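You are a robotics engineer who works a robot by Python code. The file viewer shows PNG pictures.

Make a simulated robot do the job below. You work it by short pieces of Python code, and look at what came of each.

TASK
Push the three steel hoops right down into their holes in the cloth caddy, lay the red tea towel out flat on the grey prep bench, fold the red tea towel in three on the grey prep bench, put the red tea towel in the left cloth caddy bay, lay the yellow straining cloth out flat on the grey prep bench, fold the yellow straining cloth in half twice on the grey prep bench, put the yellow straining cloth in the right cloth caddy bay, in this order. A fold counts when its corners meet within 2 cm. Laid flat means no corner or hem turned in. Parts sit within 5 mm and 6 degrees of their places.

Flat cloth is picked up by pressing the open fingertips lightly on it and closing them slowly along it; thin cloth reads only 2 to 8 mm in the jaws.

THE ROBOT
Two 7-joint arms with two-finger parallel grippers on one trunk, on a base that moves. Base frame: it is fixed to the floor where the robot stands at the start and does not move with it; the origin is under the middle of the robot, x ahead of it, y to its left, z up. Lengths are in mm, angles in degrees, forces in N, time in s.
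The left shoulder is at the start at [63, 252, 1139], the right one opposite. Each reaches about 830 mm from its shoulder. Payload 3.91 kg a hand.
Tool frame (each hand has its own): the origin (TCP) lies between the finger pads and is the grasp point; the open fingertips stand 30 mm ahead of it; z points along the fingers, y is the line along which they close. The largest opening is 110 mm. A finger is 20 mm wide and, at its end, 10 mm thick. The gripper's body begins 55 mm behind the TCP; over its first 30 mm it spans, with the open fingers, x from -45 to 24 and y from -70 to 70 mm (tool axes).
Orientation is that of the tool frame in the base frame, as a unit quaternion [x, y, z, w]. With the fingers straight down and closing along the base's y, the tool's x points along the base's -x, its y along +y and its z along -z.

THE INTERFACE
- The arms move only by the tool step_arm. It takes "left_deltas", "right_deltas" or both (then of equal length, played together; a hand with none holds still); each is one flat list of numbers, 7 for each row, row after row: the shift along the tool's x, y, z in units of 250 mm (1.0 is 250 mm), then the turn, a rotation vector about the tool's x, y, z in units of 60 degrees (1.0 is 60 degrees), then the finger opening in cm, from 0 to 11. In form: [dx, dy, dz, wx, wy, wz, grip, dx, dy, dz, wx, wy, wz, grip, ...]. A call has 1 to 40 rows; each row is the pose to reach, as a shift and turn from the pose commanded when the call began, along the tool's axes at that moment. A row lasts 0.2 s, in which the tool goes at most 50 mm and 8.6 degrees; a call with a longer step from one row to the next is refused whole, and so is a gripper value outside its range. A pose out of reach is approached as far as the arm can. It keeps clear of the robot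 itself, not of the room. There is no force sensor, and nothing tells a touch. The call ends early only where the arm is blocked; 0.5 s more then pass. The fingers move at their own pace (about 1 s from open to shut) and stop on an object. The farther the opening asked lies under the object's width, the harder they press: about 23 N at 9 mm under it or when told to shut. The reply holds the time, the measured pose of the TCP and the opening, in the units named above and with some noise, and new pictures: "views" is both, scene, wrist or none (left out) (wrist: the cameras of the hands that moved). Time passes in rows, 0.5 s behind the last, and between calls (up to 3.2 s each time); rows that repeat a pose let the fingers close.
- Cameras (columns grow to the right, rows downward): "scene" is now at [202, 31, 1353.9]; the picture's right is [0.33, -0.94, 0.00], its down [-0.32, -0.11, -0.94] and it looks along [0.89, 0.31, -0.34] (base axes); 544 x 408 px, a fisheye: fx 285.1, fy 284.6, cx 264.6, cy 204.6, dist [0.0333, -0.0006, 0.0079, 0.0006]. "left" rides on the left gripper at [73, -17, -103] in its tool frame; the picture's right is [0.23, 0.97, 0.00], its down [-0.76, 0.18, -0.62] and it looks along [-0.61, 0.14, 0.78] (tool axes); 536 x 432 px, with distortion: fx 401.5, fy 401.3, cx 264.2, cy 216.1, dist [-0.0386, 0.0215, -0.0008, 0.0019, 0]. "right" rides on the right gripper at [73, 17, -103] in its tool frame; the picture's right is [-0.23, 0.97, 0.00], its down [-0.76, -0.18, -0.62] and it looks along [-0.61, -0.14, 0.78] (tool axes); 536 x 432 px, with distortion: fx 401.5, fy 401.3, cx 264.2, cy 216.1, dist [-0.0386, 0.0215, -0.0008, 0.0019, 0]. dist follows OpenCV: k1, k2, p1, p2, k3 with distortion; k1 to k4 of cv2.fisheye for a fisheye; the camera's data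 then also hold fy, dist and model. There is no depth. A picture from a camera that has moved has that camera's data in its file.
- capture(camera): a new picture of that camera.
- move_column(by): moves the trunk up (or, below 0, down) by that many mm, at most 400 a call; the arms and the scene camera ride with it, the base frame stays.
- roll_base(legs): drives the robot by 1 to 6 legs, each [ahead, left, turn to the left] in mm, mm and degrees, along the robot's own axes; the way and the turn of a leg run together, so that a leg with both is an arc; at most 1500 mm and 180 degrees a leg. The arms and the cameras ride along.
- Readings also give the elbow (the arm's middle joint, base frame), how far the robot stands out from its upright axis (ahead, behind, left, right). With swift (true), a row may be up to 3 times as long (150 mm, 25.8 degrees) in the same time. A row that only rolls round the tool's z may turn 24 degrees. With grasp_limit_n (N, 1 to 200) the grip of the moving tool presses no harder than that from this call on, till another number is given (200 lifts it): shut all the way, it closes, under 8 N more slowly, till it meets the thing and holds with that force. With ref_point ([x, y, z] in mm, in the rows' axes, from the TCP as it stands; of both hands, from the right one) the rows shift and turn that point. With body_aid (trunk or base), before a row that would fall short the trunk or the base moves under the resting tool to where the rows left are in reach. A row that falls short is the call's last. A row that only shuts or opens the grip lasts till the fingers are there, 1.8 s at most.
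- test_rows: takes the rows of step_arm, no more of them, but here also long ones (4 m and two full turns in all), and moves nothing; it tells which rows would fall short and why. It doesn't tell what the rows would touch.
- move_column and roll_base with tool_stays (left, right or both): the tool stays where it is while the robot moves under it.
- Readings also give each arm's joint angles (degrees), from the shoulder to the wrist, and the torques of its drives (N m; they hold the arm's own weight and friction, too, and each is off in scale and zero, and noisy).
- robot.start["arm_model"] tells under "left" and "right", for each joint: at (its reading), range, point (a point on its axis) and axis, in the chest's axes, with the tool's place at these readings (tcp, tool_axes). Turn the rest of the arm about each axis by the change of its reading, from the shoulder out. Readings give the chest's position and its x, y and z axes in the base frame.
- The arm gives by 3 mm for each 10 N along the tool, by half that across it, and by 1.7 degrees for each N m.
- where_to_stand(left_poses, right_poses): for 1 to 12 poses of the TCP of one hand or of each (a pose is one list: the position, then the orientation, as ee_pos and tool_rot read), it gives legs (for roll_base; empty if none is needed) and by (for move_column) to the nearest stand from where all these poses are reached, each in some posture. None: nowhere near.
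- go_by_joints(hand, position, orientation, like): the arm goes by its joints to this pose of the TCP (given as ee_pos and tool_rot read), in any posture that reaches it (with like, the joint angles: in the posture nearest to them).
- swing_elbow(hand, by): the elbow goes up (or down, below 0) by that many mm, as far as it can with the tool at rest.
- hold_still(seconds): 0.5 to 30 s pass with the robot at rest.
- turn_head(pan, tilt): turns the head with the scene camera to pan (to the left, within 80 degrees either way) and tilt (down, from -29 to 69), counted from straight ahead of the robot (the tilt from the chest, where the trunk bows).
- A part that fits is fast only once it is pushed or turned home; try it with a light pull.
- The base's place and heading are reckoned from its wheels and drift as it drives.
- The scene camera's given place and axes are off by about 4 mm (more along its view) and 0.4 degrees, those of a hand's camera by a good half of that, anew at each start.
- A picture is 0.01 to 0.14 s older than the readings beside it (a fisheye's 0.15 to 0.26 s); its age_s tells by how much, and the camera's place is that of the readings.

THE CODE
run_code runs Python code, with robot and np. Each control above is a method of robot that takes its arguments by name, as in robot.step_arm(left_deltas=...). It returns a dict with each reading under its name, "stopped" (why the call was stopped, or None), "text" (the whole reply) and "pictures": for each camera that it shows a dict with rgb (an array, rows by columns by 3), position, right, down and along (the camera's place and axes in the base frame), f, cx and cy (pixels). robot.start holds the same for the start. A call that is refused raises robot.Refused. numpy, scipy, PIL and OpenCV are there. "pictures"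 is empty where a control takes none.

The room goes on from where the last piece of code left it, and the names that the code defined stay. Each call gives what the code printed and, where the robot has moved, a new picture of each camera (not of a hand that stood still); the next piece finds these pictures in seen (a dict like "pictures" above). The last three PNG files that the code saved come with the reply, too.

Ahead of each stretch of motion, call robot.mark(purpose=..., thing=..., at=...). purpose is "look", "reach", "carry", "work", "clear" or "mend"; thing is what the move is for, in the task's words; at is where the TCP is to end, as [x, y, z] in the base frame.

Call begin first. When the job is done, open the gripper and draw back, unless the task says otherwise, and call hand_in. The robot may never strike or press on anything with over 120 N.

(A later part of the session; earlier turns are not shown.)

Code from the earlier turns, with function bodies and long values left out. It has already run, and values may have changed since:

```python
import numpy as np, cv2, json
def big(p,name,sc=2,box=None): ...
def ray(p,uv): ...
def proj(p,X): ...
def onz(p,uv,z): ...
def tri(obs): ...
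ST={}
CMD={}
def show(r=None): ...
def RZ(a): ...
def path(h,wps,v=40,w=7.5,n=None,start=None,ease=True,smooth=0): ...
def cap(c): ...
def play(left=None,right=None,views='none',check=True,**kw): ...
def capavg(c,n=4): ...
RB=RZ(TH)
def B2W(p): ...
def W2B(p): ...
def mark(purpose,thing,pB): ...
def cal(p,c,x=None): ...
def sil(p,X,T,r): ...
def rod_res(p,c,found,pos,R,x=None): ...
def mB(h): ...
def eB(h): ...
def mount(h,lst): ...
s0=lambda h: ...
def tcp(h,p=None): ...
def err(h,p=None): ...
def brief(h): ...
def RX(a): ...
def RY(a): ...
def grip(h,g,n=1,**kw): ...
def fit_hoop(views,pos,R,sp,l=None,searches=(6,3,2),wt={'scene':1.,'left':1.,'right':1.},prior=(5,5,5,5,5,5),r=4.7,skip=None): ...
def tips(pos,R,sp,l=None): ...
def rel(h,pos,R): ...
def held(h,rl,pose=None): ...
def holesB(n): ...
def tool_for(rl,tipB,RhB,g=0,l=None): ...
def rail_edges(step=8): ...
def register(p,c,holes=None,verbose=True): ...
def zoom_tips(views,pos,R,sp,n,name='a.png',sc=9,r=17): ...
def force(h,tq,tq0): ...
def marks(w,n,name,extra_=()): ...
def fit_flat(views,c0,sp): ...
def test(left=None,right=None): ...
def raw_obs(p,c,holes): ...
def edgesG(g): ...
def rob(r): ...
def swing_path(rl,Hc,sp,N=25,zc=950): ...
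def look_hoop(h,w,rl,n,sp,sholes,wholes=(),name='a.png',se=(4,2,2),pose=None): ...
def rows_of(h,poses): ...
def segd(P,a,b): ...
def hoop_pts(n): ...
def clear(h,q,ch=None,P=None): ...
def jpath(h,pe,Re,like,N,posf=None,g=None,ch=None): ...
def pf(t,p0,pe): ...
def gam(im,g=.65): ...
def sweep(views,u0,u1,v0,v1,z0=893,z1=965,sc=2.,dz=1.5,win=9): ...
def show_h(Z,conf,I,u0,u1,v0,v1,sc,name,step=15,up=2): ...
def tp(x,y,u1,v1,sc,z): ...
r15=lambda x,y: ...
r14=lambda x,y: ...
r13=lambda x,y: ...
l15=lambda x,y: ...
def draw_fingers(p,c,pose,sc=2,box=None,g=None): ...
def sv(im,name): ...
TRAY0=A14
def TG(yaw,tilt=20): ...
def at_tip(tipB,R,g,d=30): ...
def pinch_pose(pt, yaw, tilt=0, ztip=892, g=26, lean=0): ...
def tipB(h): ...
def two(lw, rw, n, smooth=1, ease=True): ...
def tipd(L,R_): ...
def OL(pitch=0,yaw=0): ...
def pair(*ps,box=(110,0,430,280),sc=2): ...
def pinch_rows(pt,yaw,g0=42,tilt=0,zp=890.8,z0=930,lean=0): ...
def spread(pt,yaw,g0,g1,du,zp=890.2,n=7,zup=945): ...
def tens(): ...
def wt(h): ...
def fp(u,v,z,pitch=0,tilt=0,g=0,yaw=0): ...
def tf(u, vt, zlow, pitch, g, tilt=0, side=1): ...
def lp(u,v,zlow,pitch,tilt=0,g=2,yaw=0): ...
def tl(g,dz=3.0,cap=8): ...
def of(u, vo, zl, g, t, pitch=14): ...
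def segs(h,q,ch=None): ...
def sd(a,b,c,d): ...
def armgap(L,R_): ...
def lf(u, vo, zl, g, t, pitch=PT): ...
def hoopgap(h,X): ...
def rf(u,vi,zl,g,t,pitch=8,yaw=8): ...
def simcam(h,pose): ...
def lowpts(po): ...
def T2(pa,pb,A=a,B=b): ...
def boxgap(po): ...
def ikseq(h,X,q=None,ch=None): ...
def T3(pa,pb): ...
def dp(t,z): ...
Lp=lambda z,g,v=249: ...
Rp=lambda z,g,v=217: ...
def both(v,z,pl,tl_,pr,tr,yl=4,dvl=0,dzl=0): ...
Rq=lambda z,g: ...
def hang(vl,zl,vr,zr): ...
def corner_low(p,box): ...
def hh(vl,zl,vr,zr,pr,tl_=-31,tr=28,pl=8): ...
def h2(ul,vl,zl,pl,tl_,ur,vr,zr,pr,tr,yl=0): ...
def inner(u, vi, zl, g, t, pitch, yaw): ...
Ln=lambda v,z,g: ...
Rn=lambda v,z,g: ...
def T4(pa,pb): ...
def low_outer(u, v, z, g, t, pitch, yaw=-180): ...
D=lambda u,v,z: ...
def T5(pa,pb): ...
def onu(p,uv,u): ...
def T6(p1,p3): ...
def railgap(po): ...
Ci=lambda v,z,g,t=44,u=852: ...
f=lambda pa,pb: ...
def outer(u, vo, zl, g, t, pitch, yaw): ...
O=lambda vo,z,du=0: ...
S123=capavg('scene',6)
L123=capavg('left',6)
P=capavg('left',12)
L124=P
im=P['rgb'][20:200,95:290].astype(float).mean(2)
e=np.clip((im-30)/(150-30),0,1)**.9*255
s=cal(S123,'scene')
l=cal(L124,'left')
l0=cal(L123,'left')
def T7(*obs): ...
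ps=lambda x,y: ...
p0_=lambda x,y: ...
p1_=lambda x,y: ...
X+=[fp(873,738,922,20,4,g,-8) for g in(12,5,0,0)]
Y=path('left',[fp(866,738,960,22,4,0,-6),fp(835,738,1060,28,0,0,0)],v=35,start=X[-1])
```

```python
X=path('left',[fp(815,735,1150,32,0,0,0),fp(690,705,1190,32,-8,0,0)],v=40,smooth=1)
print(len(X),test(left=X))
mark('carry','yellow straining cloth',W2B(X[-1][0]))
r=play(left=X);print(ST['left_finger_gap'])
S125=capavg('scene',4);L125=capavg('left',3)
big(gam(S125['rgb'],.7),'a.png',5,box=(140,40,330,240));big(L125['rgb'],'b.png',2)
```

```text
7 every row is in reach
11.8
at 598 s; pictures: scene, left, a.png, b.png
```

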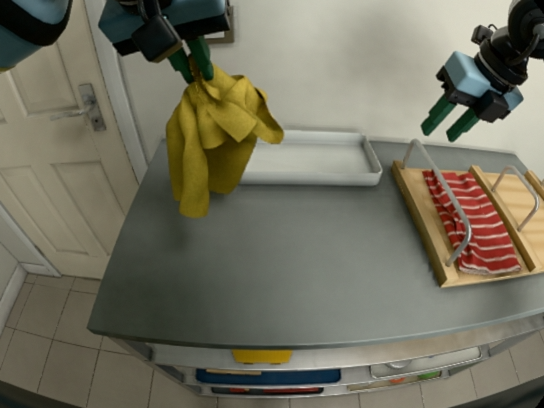

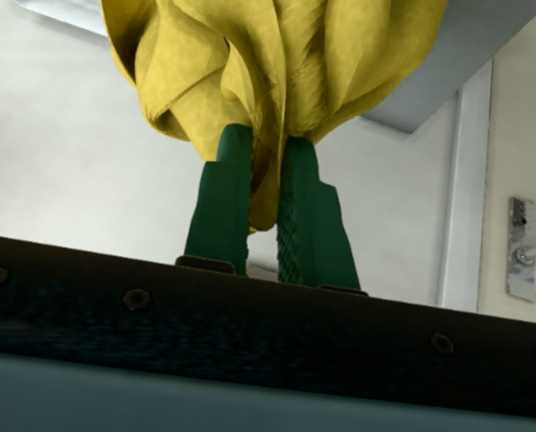

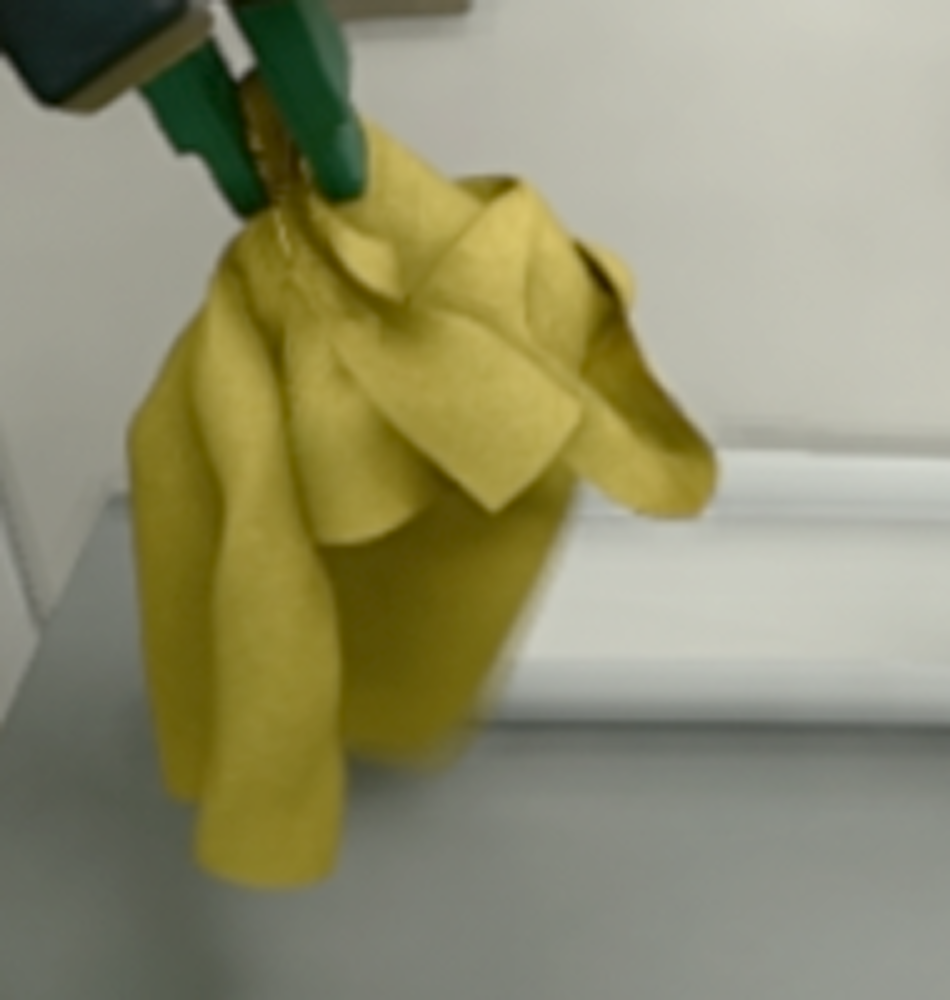

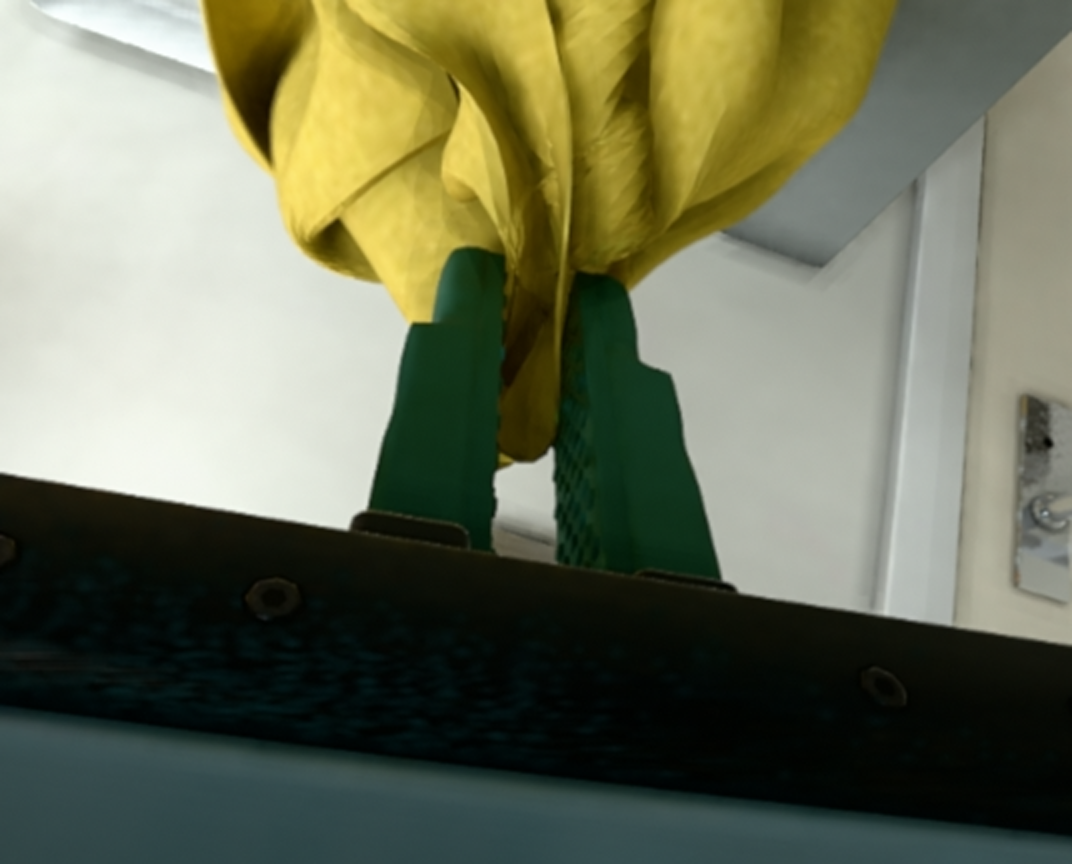

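```python
X=path('right',[fp(660,450,1115,14,50,40,-130),fp(640,555,1115,8,80,40,-90)],v=40,w=8,smooth=1)
ag=armgap([tuple(CMD['left'])],X);print(len(X),ag,hoopgap('right',X),test(right=X))
```

```text
14 [(197, 0), (195, 0), (194, 0), (195, 0), (196, 0), (198, 0), (200, 0), (198, 0), (188, 0), (179, 0), (170, 0), (161, 0), (154, 0), (148, 0)] [125, 124, 123, 121, 120, 118, 117, 116, 118, 118, 100, 81, 61, 50] every row is in reach
at 598 s; pictures: scene
```

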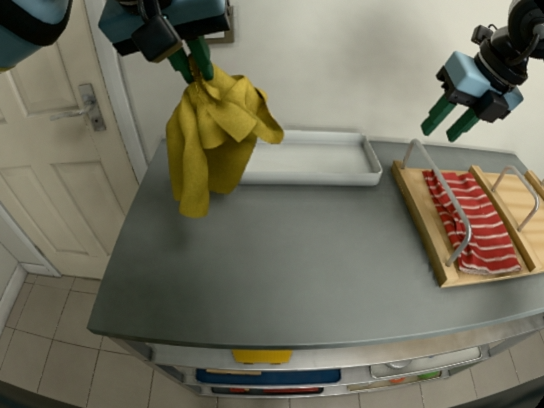

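```python
mark('reach','yellow straining cloth',W2B(X[-1][0]))
r=play(right=X)
S126=capavg('scene',6);R126=capavg('right',6);L126=capavg('left',3)
big(gam(S126['rgb'],.7),'a.png',5,box=(140,40,330,240));big(R126['rgb'],'b.png',2)
```

```text
at 601 s; pictures: scene, right, a.png, b.png
```

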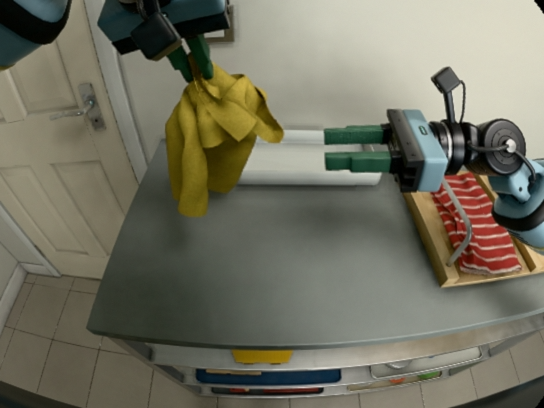

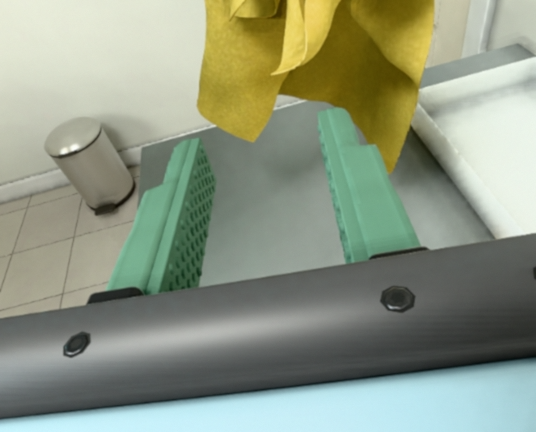

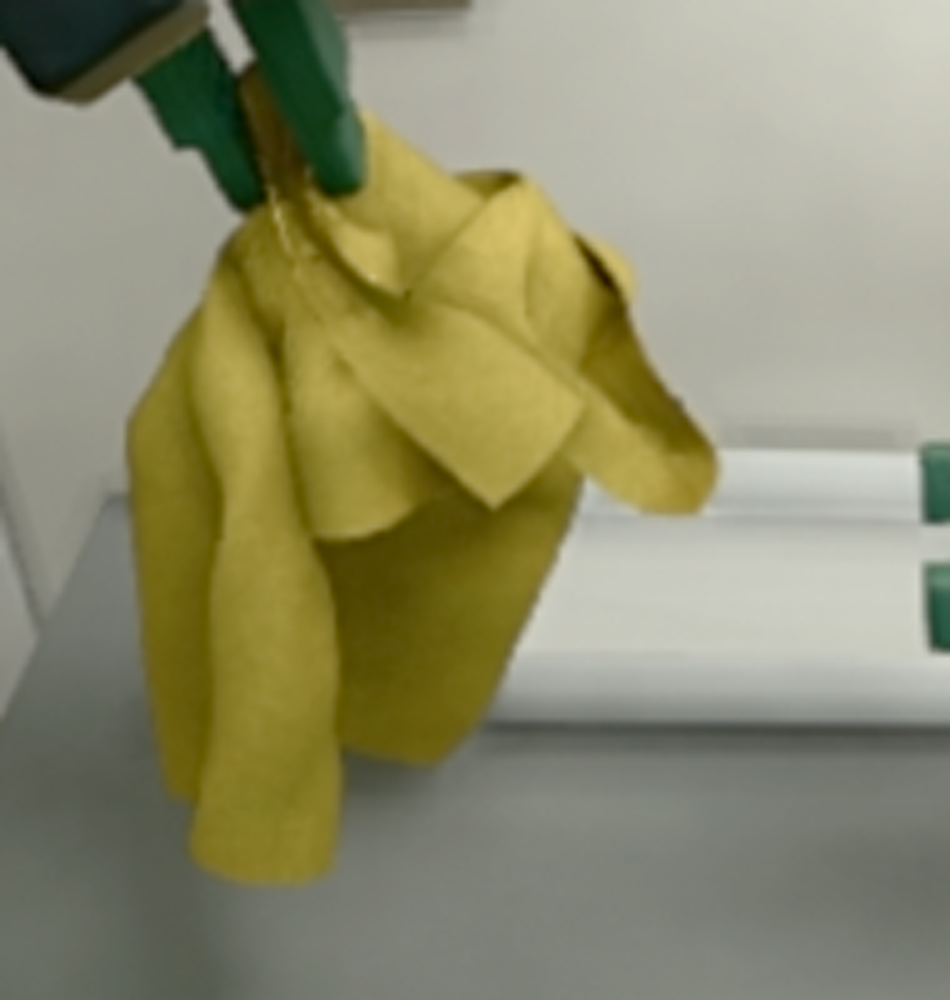

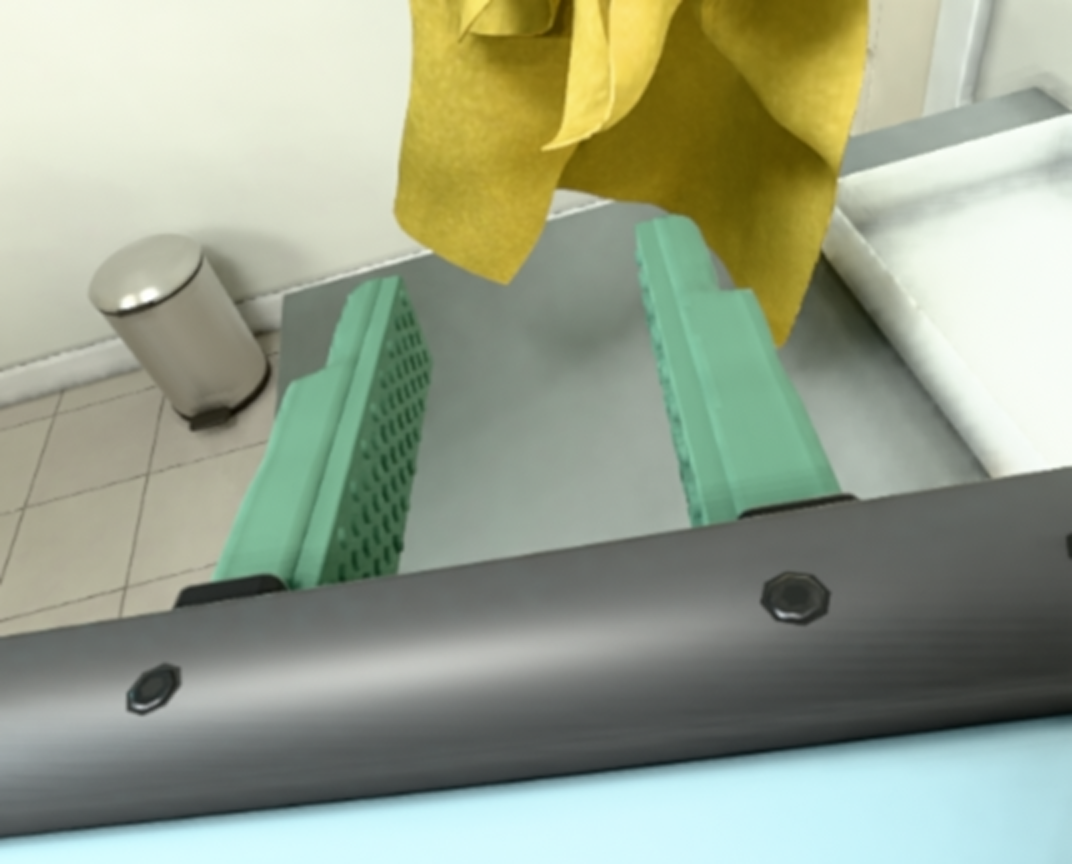

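```python
s=cal(S126,'scene');rr=cal(R126,'right')
ps=lambda x,y:np.array((x,y))/5+[140,40];pr=lambda x,y:np.array((x,y))/2
for n_,q in(('a',(542,150)),('a2',(460,42)),('b',(508,284)),('b2',(395,215)),('c',(782,345)),('a3',(608,120))):
    best=[]
    for m_ in((495,508),(585,403),(716,465),(700,512),(330,878),(195,862),(435,765),(318,540),(410,515),(170,795)):
        X_,e=tri([(s,ps(*m_)),(rr,pr(*q))]);best.append((round(float(np.abs(e).max()),1),m_,W2B(X_).round().tolist()))
    print(n_,sorted(best)[:3])
```

```text
a [(0.4, (700, 512), [653.0, 608.0, 1114.0]), (9.8, (170, 795), [661.0, 768.0, 1018.0]), (10.4, (716, 465), [655.0, 603.0, 1122.0])]
a2 [(1.0, (495, 508), [641.0, 658.0, 1124.0]), (3.5, (410, 515), [643.0, 678.0, 1118.0]), (4.6, (318, 540), [643.0, 701.0, 1110.0])]
b [(1.7, (330, 878), [635.0, 714.0, 1000.0]), (6.5, (435, 765), [639.0, 676.0, 1035.0]), (11.5, (195, 862), [641.0, 754.0, 984.0])]
b2 [(0.1, (435, 765), [607.0, 673.0, 1071.0]), (4.6, (195, 862), [601.0, 737.0, 1037.0]), (8.1, (330, 878), [599.0, 704.0, 1047.0])]
c [(1.4, (435, 765), [751.0, 699.0, 935.0]), (3.6, (195, 862), [810.0, 833.0, 805.0]), (9.8, (330, 878), [771.0, 759.0, 861.0])]
a3 [(1.1, (716, 465), [668.0, 604.0, 1119.0]), (6.7, (495, 508), [680.0, 660.0, 1093.0]), (11.3, (410, 515), [685.0, 684.0, 1084.0])]
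at 601 s; pictures: none, as the robot has not moved
```

```python
def match(pa,curveA,pb,curveB,n=60):
    cb=np.array(curveB,float);tt=np.linspace(0,len(cb)-1,n*len(cb));B=np.c_[np.interp(tt,range(len(cb)),cb[:,0]),np.interp(tt,range(len(cb)),cb[:,1])]
    out=[]
    for q in curveA:
        res=[tri([(pa,q),(pb,b_)]) for b_ in B[::3]];i=int(np.argmin([np.abs(e).max() for _,e in res]));out.append((W2B(res[i][0]).round().tolist(),round(float(np.abs(res[i][1]).max()),1)))
    return out
print('hem1',match(s,[ps(*q) for q in((435,765),(470,718),(505,650),(545,560))],rr,[pr(*q) for q in((782,345),(800,305),(825,240),(840,175),(858,100),(868,0))]))
print('hem2',match(s,[ps(*q) for q in((400,762),(345,748))],rr,[pr(*q) for q in((782,345),(750,295),(718,255),(685,215),(640,200),(555,188))]))
```

```text
hem1 [([751.0, 699.0, 935.0], 1.4), ([747.0, 683.0, 961.0], 0.2), ([746.0, 668.0, 994.0], 0.3), ([746.0, 653.0, 1033.0], 0.2)]
hem2 [([753.0, 712.0, 933.0], 0.1), ([746.0, 731.0, 947.0], 0.0)]
at 601 s; pictures: none, as the robot has not moved
```

```python
lt=tipB('left');Rl=CMD['left'][1]
Lt=(CMD['left'][0]+B2W([-45,0,175]),Rl,0)
L=path('left',[Lt],n=8)
R_=path('right',[fp(660,540,1105,6,88,40,-90),fp(704,640,1114,0,100,36,-90)],n=8,smooth=1)
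ag=armgap(L,R_);t=test(L,R_);hg=hoopgap('right',R_);print(ag,t,hg)
```

```text
[(164, 0), (191, 0), (208, 0), (217, 0), (227, 0), (240, 0), (258, 0), (266, 0)] every row is in reach [40, 22, 4, -11, -28, -42, -50, -46]
at 601 s; pictures: scene
```

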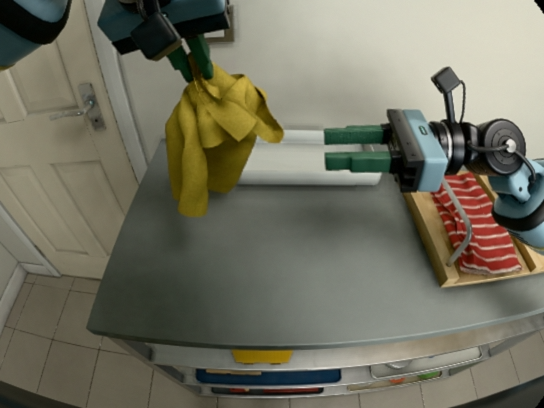

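```python
print(W2B(ST['right_elbow']).round(),ST['right_joint angles'],W2B(ST['left_elbow']).round())
for du,dv,dz in((-45,0,230),(-100,0,200),(-100,0,240),(-130,20,220)):
  for tr in(92,100):
    c=np.array([751,699,935])+[du,dv,dz]
    L=path('left',[(CMD['left'][0]+B2W([du,dv,dz]),RB*RX(-20)*OL(32,0),0)],n=8)
    R_=path('right',[fp(c[0]-2,c[1]-60,c[2]+10,0,tr,36,-90),fp(c[0]-2,c[1]+14,c[2]+16,0,tr,36,-90)],n=10)
    print(du,dv,dz,tr,min(hoopgap('right',R_)),min(a for a,b in armgap(L,R_)),test(L,R_)[:110])
```

```text
[ 420.  122. 1042.] [83.3, 52.1, -47.6, 116.7, -59.1, 41.1, -40.7] [ 510. 1009. 1255.]
-45 0 230 92 -8 152 every row is in reach
-45 0 230 100 -27 153 every row is in reach
-100 0 200 92 -8 151 left hand would fall short: row 6, 7, 8, 9, 10 (row 6: the arm would meet the robot's body; short by 16.0 mm a
-100 0 200 100 -23 153 left hand would fall short: row 6, 7, 8, 9, 10 (row 6: the arm would meet the robot's body; short by 16.0 mm a
-100 0 240 92 8 151 left hand would fall short: row 6, 7, 8, 9, 10 (row 6: the arm would meet the robot's body; short by 39.0 mm a
-100 0 240 100 -10 152 left hand would fall short: row 6, 7, 8, 9, 10 (row 6: the arm would meet the robot's body; short by 39.0 mm a
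-130 20 220 92 6 152 left hand would fall short: row 5, 6, 7, 8, 9, 10 (row 5: the arm would meet the robot's body; short by 8.0 mm
-130 20 220 100 -5 152 left hand would fall short: row 5, 6, 7, 8, 9, 10 (row 5: the arm would meet the robot's body; short by 8.0 mm
at 601 s; pictures: scene
```

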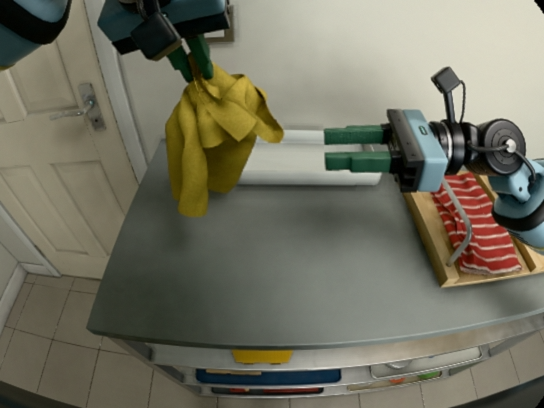

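```python
lt=tipB('left');RlB=RB.inv()*CMD['left'][1]
c0=np.array([751,699,935.]);e1=np.array([-.05,-.47,.88]);e2=np.array([-.1,.93,.34])
def plan(tipL,az,tr,back=65):
    Rz=RZ(-az);c=np.array(tipL)+Rz.apply(c0-lt)
    g=c+Rz.apply(20*e2+11*e1);Rr=Rz*RX(tr)*OL(0,-90)
    pre=g-back*Rr.apply([0,0,1])
    return at_tip(tipL,Rz*RlB,0),at_tip(pre,Rr,36),at_tip(g,Rr,30),c
for tipL in((660,725,1390),(650,735,1370),(670,740,1400)):
  for az in(25,35,45):
    lp_,pre,gr,c=plan(tipL,az,100)
    L=path('left',[lp_],n=8);R_=path('right',[pre,gr],n=10)
    print(tipL,az,c.round(),min(hoopgap('right',R_)),min(a for a,b in armgap(L,R_)),test(L,R_)[:90])
```

```text
(660, 725, 1390) 25 [ 713.  694. 1135.] 0 154 every row is in reach
(660, 725, 1390) 35 [ 707.  685. 1135.] 21 155 every row is in reach
(660, 725, 1390) 45 [ 699.  678. 1135.] 36 155 every row is in reach
(650, 735, 1370) 25 [ 703.  704. 1115.] 4 154 every row is in reach
(650, 735, 1370) 35 [ 697.  695. 1115.] 21 155 every row is in reach
(650, 735, 1370) 45 [ 689.  688. 1115.] 33 155 every row is in reach
(670, 740, 1400) 25 [ 723.  709. 1145.] -2 154 every row is in reach
(670, 740, 1400) 35 [ 717.  700. 1145.] 18 155 every row is in reach
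(670, 740, 1400) 45 [ 709.  693. 1145.] 32 155 every row is in reach
at 601 s; pictures: scene
```

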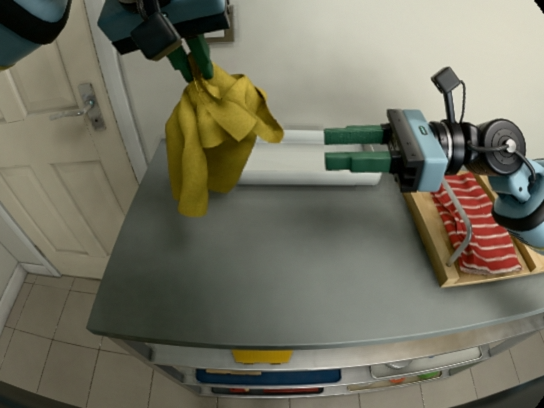

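```python
show()
S=cap('scene');Rr=cap('right');Ll=cap('left')
big(S,'a.png');big(Rr,'b.png',1.5);big(Ll,'c.png',1.5)
```

```text
left [ 452.3  868.  1214.9] z [0.541, 0.031, -0.84] y [-0.272, 0.952, -0.14] gap 11.8 err [-0.39  1.1  -0.29] rerr 0.1
   q [134.9, 28.4, -72.2, 103.8, 83.3, -97.1, 77.2] tq [23.75, -0.34, 6.54, -1.76, -0.75, 0.48, 0.06] elb [212.4, 1110.9, 1255.2]
right [ 466.6  682.3 1119.2] z [-0.134, 0.976, -0.17] y [0.99, 0.14, 0.026] gap 40.7 err [ 0.32  1.67 -0.96] rerr 0.2
   q [83.3, 52.1, -47.6, 116.7, -59.1, 41.1, -40.7] tq [15.85, 3.83, 7.14, 1.55, 0.35, -0.58, 0.07] elb [370.1, 233.1, 1042.2]
t 601.5 stopped None base [-15.7, 645.4, 16.2] chest [24.8, 656.2, 1154.0] trunk [-408.0, 106.0] out [537.0, 288.0, 454.0, 580.0]
at 601 s; pictures: a.png, b.png, c.png
```

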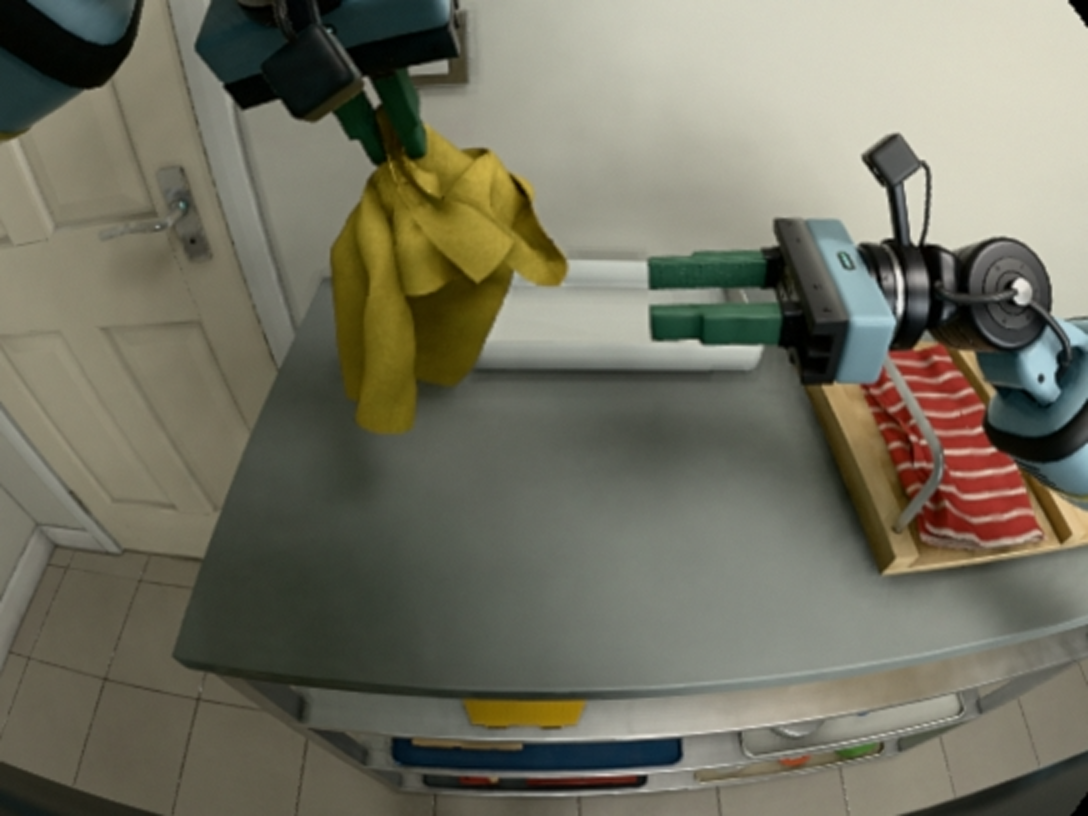

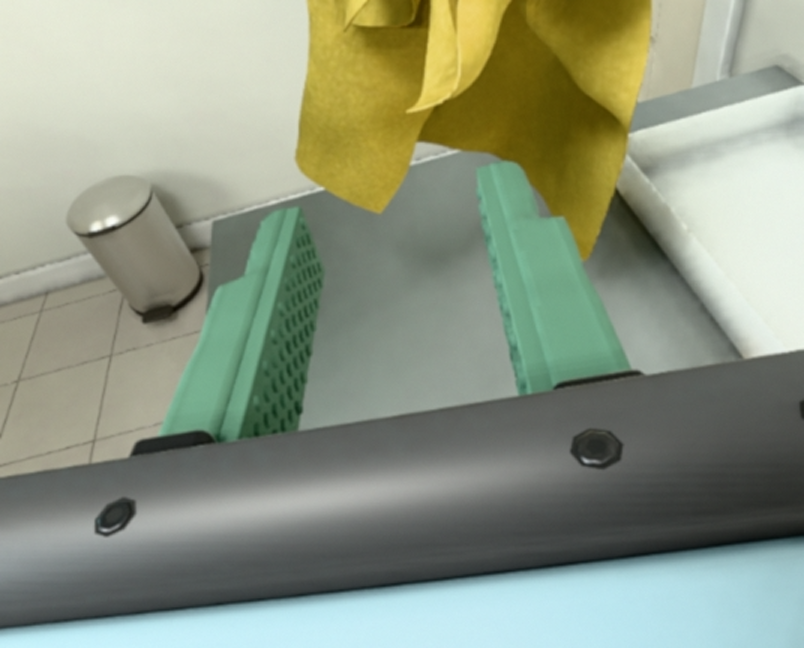

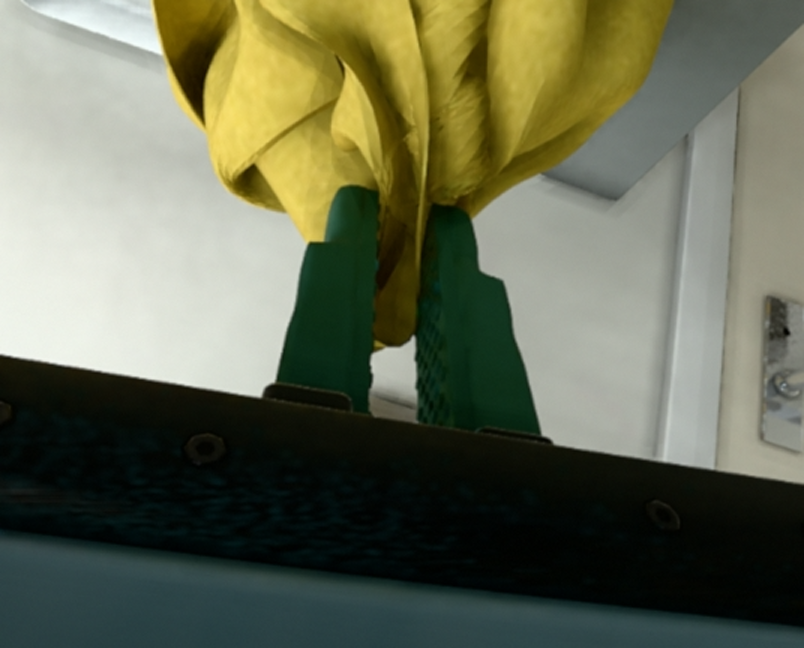

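```python
lp_,pre,gr,c=plan((650,735,1370),az=45,tr=100)
print(c,c0,e1,e2,lt)
def tb(po): return W2B(po[0]+po[1].apply([0,0,30])).round(0)
def ax(po):
    R=RB.inv()*po[1];return np.round(R.as_matrix().T,2).tolist()
print(tb(lp_),ax(lp_));print(tb(pre),ax(pre));print(tb(gr))
L,R_=two([lp_],[pre],[9])
print(test(L,R_));print(armgap(L,R_));print(hoopgap('right',R_));print([tb(x).tolist() for x in R_])
```

```text
[ 688.89  687.62 1115.  ] [751. 699. 935.] [-0.05 -0.47  0.88] [-0.1   0.93  0.34] [ 690.  705. 1190.]
[ 650.  735. 1370.] [[-0.65, 0.55, -0.52], [0.7, 0.7, -0.14], [0.29, -0.46, -0.84]]
[ 651.  654. 1120.] [[-0.12, -0.12, 0.98], [0.71, -0.71, 0.0], [0.7, 0.7, 0.17]]
[ 697.  699. 1131.]
every row is in reach
[(153, 0), (160, 0), (172, 0), (182, 0), (193, 0), (205, 0), (218, 0), (232, 0), (245, 0), (256, 0), (262, 0)]
[49, 47, 45, 43, 36, 34, 42, 58, 79, 114, 119]
[[640.0, 560.0, 1115.0], [641.0, 568.0, 1116.0], [643.0, 578.0, 1116.0], [644.0, 589.0, 1117.0], [646.0, 601.0, 1117.0], [647.0, 612.0, 1118.0], [648.0, 622.0, 1119.0], [649.0, 633.0, 1119.0], [650.0, 642.0, 1120.0], [652.0, 649.0, 1120.0], [651.0, 654.0, 1120.0]]
at 601 s; pictures: scene
```

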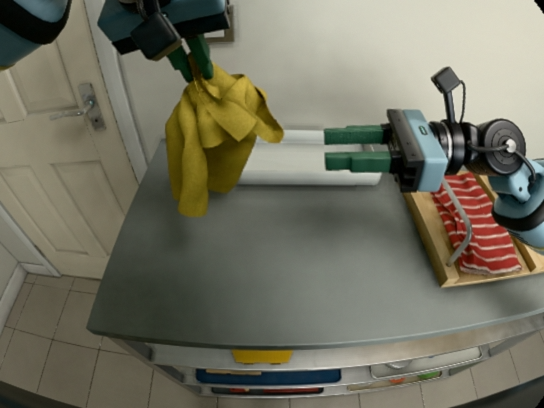

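```python
L=path('left',[lp_],n=11)
R_=[tuple(CMD['right'])]*1+path('right',[pre],n=11)
mark('reach','yellow straining cloth corner',tb(pre))
r=play(L,R_)
show()
S127=capavg('scene',3);R127=capavg('right',3);L127=cap('left')
big(S127,'a.png');big(R127,'b.png',2);big(L127,'c.png',1.2)
```

```text
left [ 408.3  894.5 1394.9] z [0.404, -0.358, -0.842] y [0.479, 0.867, -0.139] gap 11.8 err [-1.74 -2.   -0.29] rerr 0.2
   q [145.6, 25.9, -56.1, 73.9, 106.9, -107.2, 21.1] tq [22.44, -1.25, 4.23, -0.54, -0.16, 0.97, 0.04] elb [189.7, 1091.6, 1312.7]
right [ 430.9  782.3 1114.7] z [0.476, 0.862, 0.176] y [0.876, -0.483, -0.001] gap 35.8 err [-0.69  0.27 -0.28] rerr 0.2
   q [48.2, 7.6, -33.1, 133.2, -163.5, 45.0, 9.2] tq [12.13, -2.64, 1.88, 4.77, -0.16, -0.93, 0.08] elb [262.0, 434.4, 850.1]
t 604.3 stopped None base [-15.8, 645.4, 16.2] chest [24.6, 656.1, 1154.5] trunk [-408.0, 106.0] out [517.0, 287.0, 456.0, 353.0]
at 606 s; pictures: scene, right, left, a.png, b.png, c.png
```

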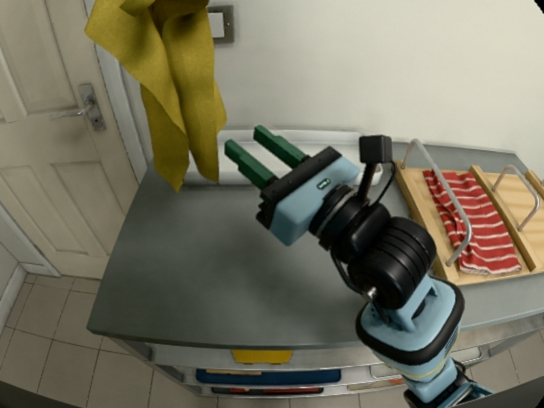

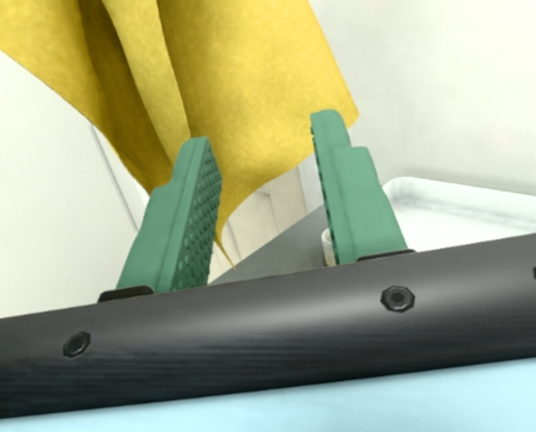

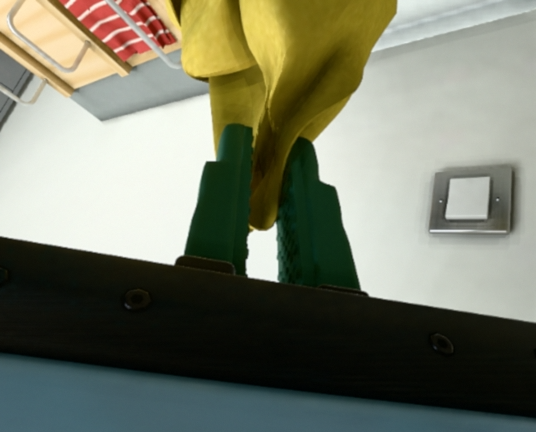

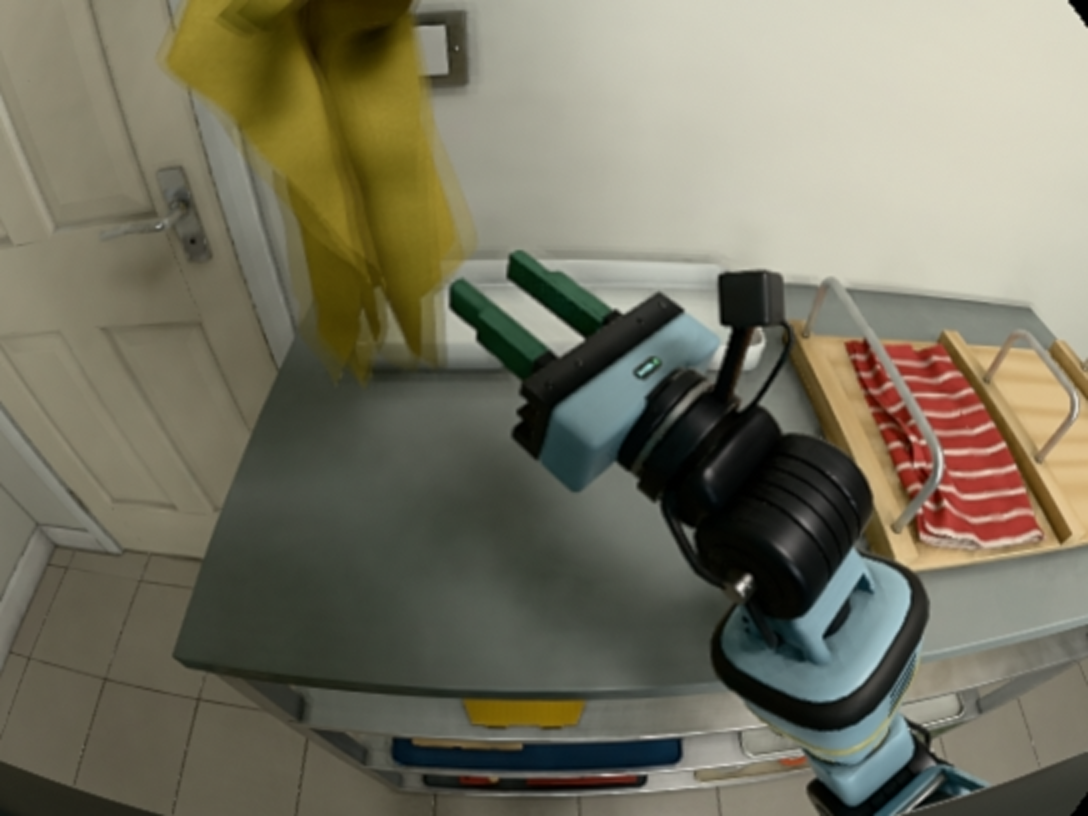

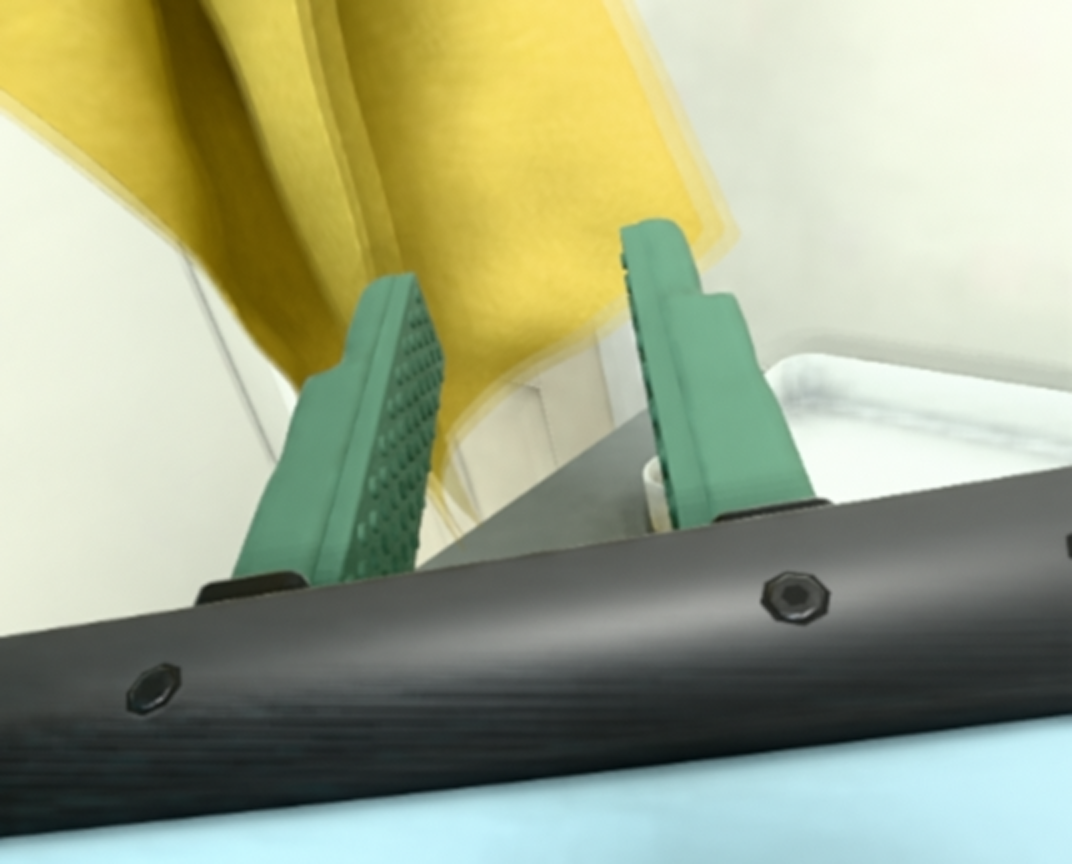

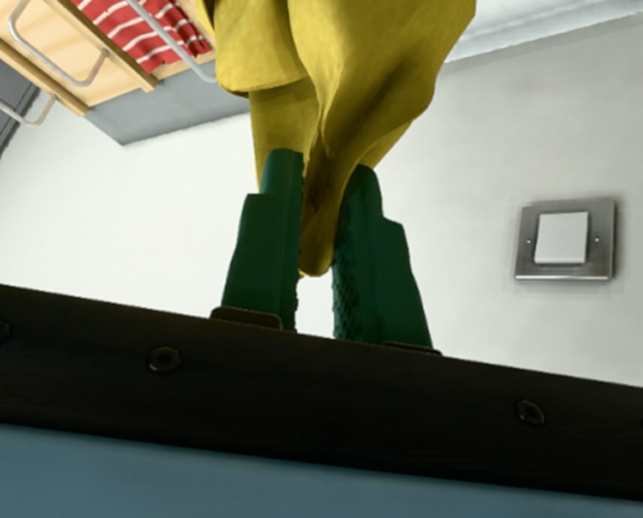

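```python
S127=cap('scene');R127=cap('right')
big(gam(S127['rgb'],.75),'a.png',4,box=(60,0,320,220));big(R127,'b.png',2)
big(TRAY0,'c.png',2)
```

```text
at 607 s; pictures: a.png, b.png, c.png
```

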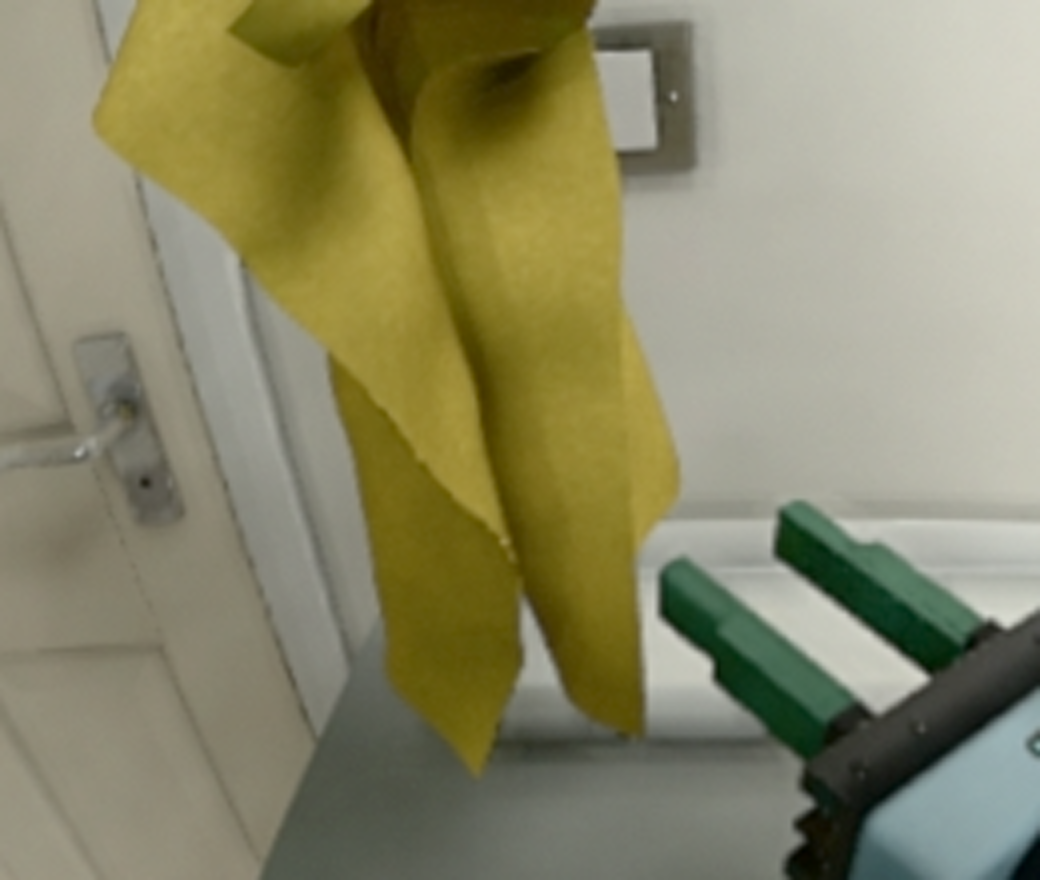

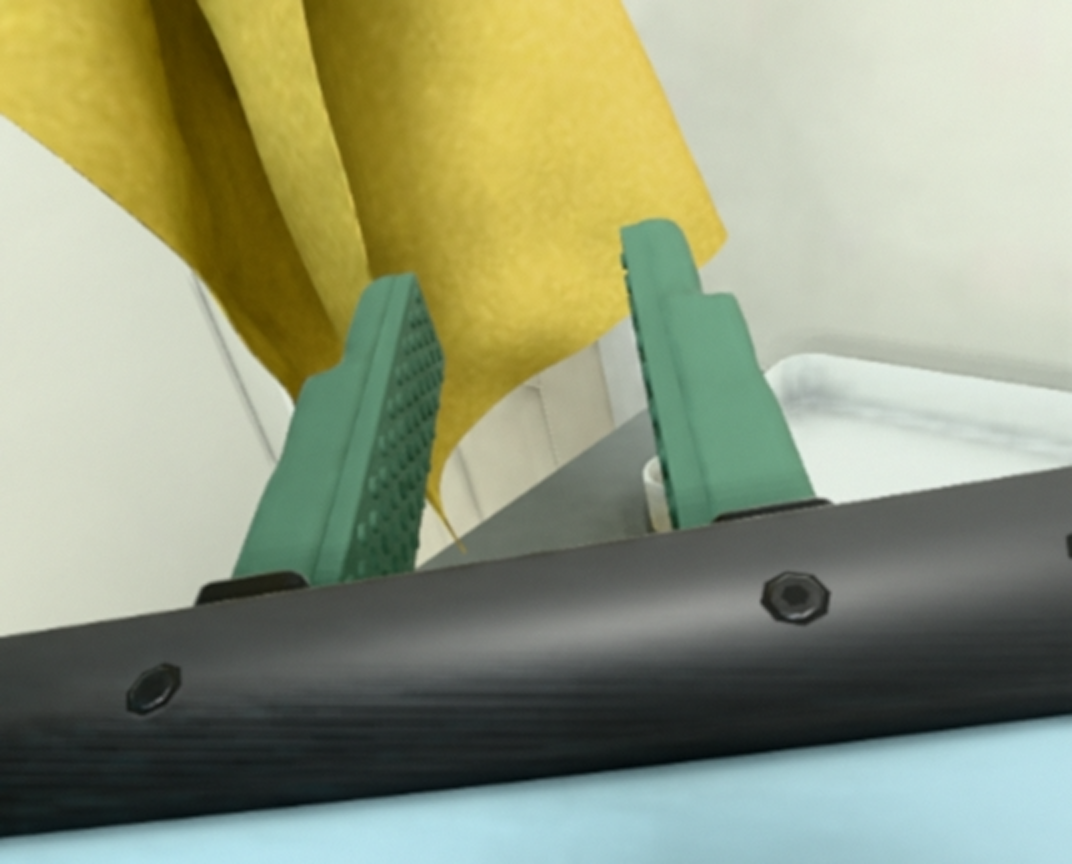

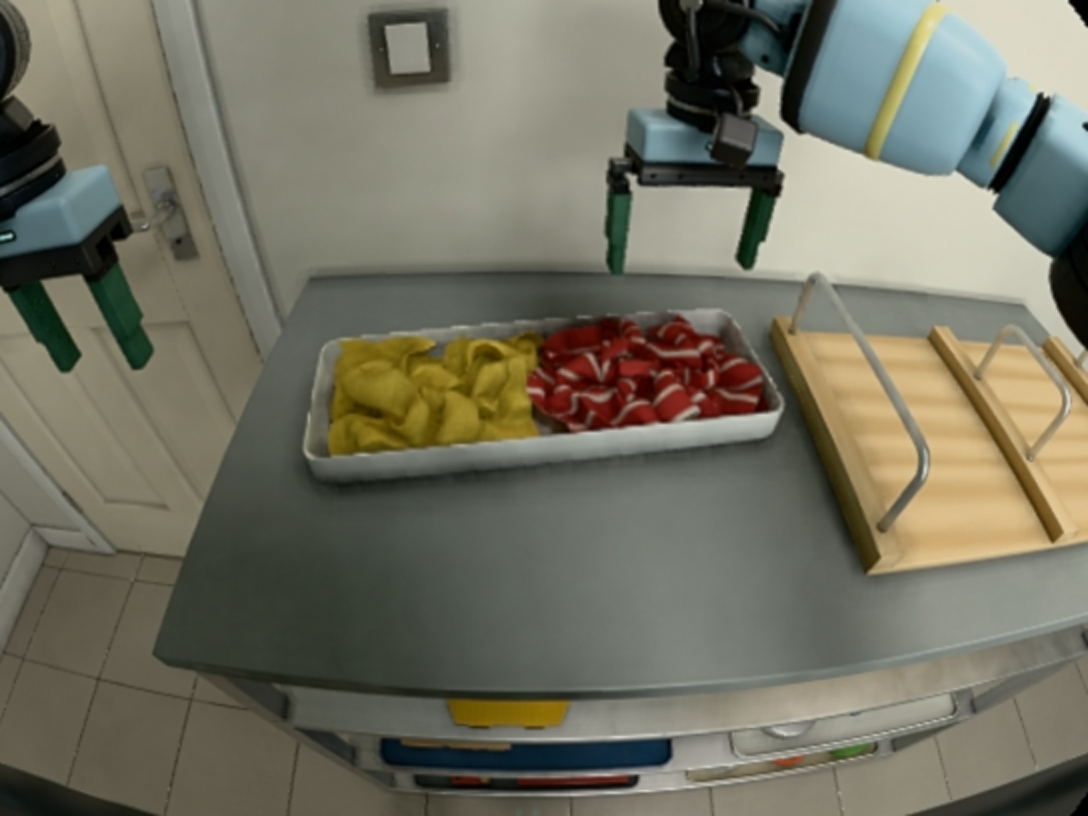

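```python
s=cal(S127,'scene');rr=cal(R127,'right')
def sp(x,y): return (60+(x+.5)/4-.5,(y+.5)/4-.5)
def rp(x,y): return ((x+.5)/2-.5,(y+.5)/2-.5)
print('low1',T7((s,sp(480,775)),(rr,rp(465,553))))
print('low2',T7((s,sp(640,738)),(rr,rp(465,553))))
print('bulge',T7((s,sp(680,485)),(rr,rp(727,237))))
# rays of low2 projected in right cam
for nm,q in(('low1',sp(480,775)),('low2',sp(640,738)),('left',sp(95,120))):
    d=ray(s,q)
    print(nm)
    for t in(300,330,360,390,420,450):
        X=s['position']+d*t;print('  ',W2B(X).round(),(proj(rr,X)*2).round())
```

```text
low1 ([677.0, 762.0, 1002.0], [[0.3, 1.1], [0.3, -2.5]])
low2 ([637.0, 686.0, 1059.0], [[0.1, 0.5], [0.2, -1.3]])
bulge ([740.0, 680.0, 1098.0], [[0.3, -1.1], [-1.2, 3.0]])
low1
   [ 565.  715. 1112.] [ 19. 486.]
   [ 586.  724. 1092.] [153. 503.]
   [ 606.  732. 1072.] [253. 516.]
   [ 627.  741. 1052.] [331. 526.]
   [ 648.  750. 1032.] [394. 534.]
   [ 668.  759. 1012.] [445. 540.]
low2
   [ 578.  674. 1112.] [149. 508.]
   [ 600.  679. 1092.] [298. 527.]
   [ 622.  683. 1072.] [407. 540.]
   [ 644.  688. 1053.] [490. 551.]
   [ 666.  693. 1033.] [556. 558.]
   [ 688.  697. 1013.] [610. 565.]
left
   [ 607.  791. 1278.] [-310. -486.]
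   [ 632.  808. 1275.] [-133. -386.]
   [ 657.  824. 1272.] [ -12. -322.]
   [ 682.  840. 1269.] [  78. -276.]
   [ 707.  857. 1265.] [ 149. -242.]
   [ 732.  873. 1262.] [ 206. -214.]
at 607 s; pictures: none, as the robot has not moved
```

```python
A=[rp(*q) for q in[(303,2),(318,80),(335,150),(355,215),(371,275)]]
Bc=[sp(*q) for q in[(590,30),(597,80),(615,160),(622,260),(622,330),(628,420),(634,520),(640,620),(643,700),(641,738)]]
print(match(rr,A,s,Bc))
# silhouette of the other side
A2=[rp(*q) for q in[(200,2),(240,90),(275,190),(310,270),(335,330)]]
B2=[sp(*q) for q in[(420,100),(412,170),(440,280),(480,400),(500,520),(530,600),(580,715)]]
print(match(rr,A2,s,B2))
big(gam(R127['rgb'],.8),'b.png',4,box=(60,40,300,300))
```

```text
[([636.0, 679.0, 1177.0], 0.7), ([634.0, 679.0, 1165.0], 0.2), ([634.0, 679.0, 1154.0], 0.7), ([634.0, 679.0, 1142.0], 0.6), ([633.0, 680.0, 1130.0], 0.2)]
[([636.0, 718.0, 1183.0], 0.6), ([637.0, 719.0, 1166.0], 0.3), ([638.0, 719.0, 1146.0], 0.6), ([638.0, 717.0, 1127.0], 0.3), ([637.0, 714.0, 1113.0], 0.2)]
at 607 s; pictures: b.png
```

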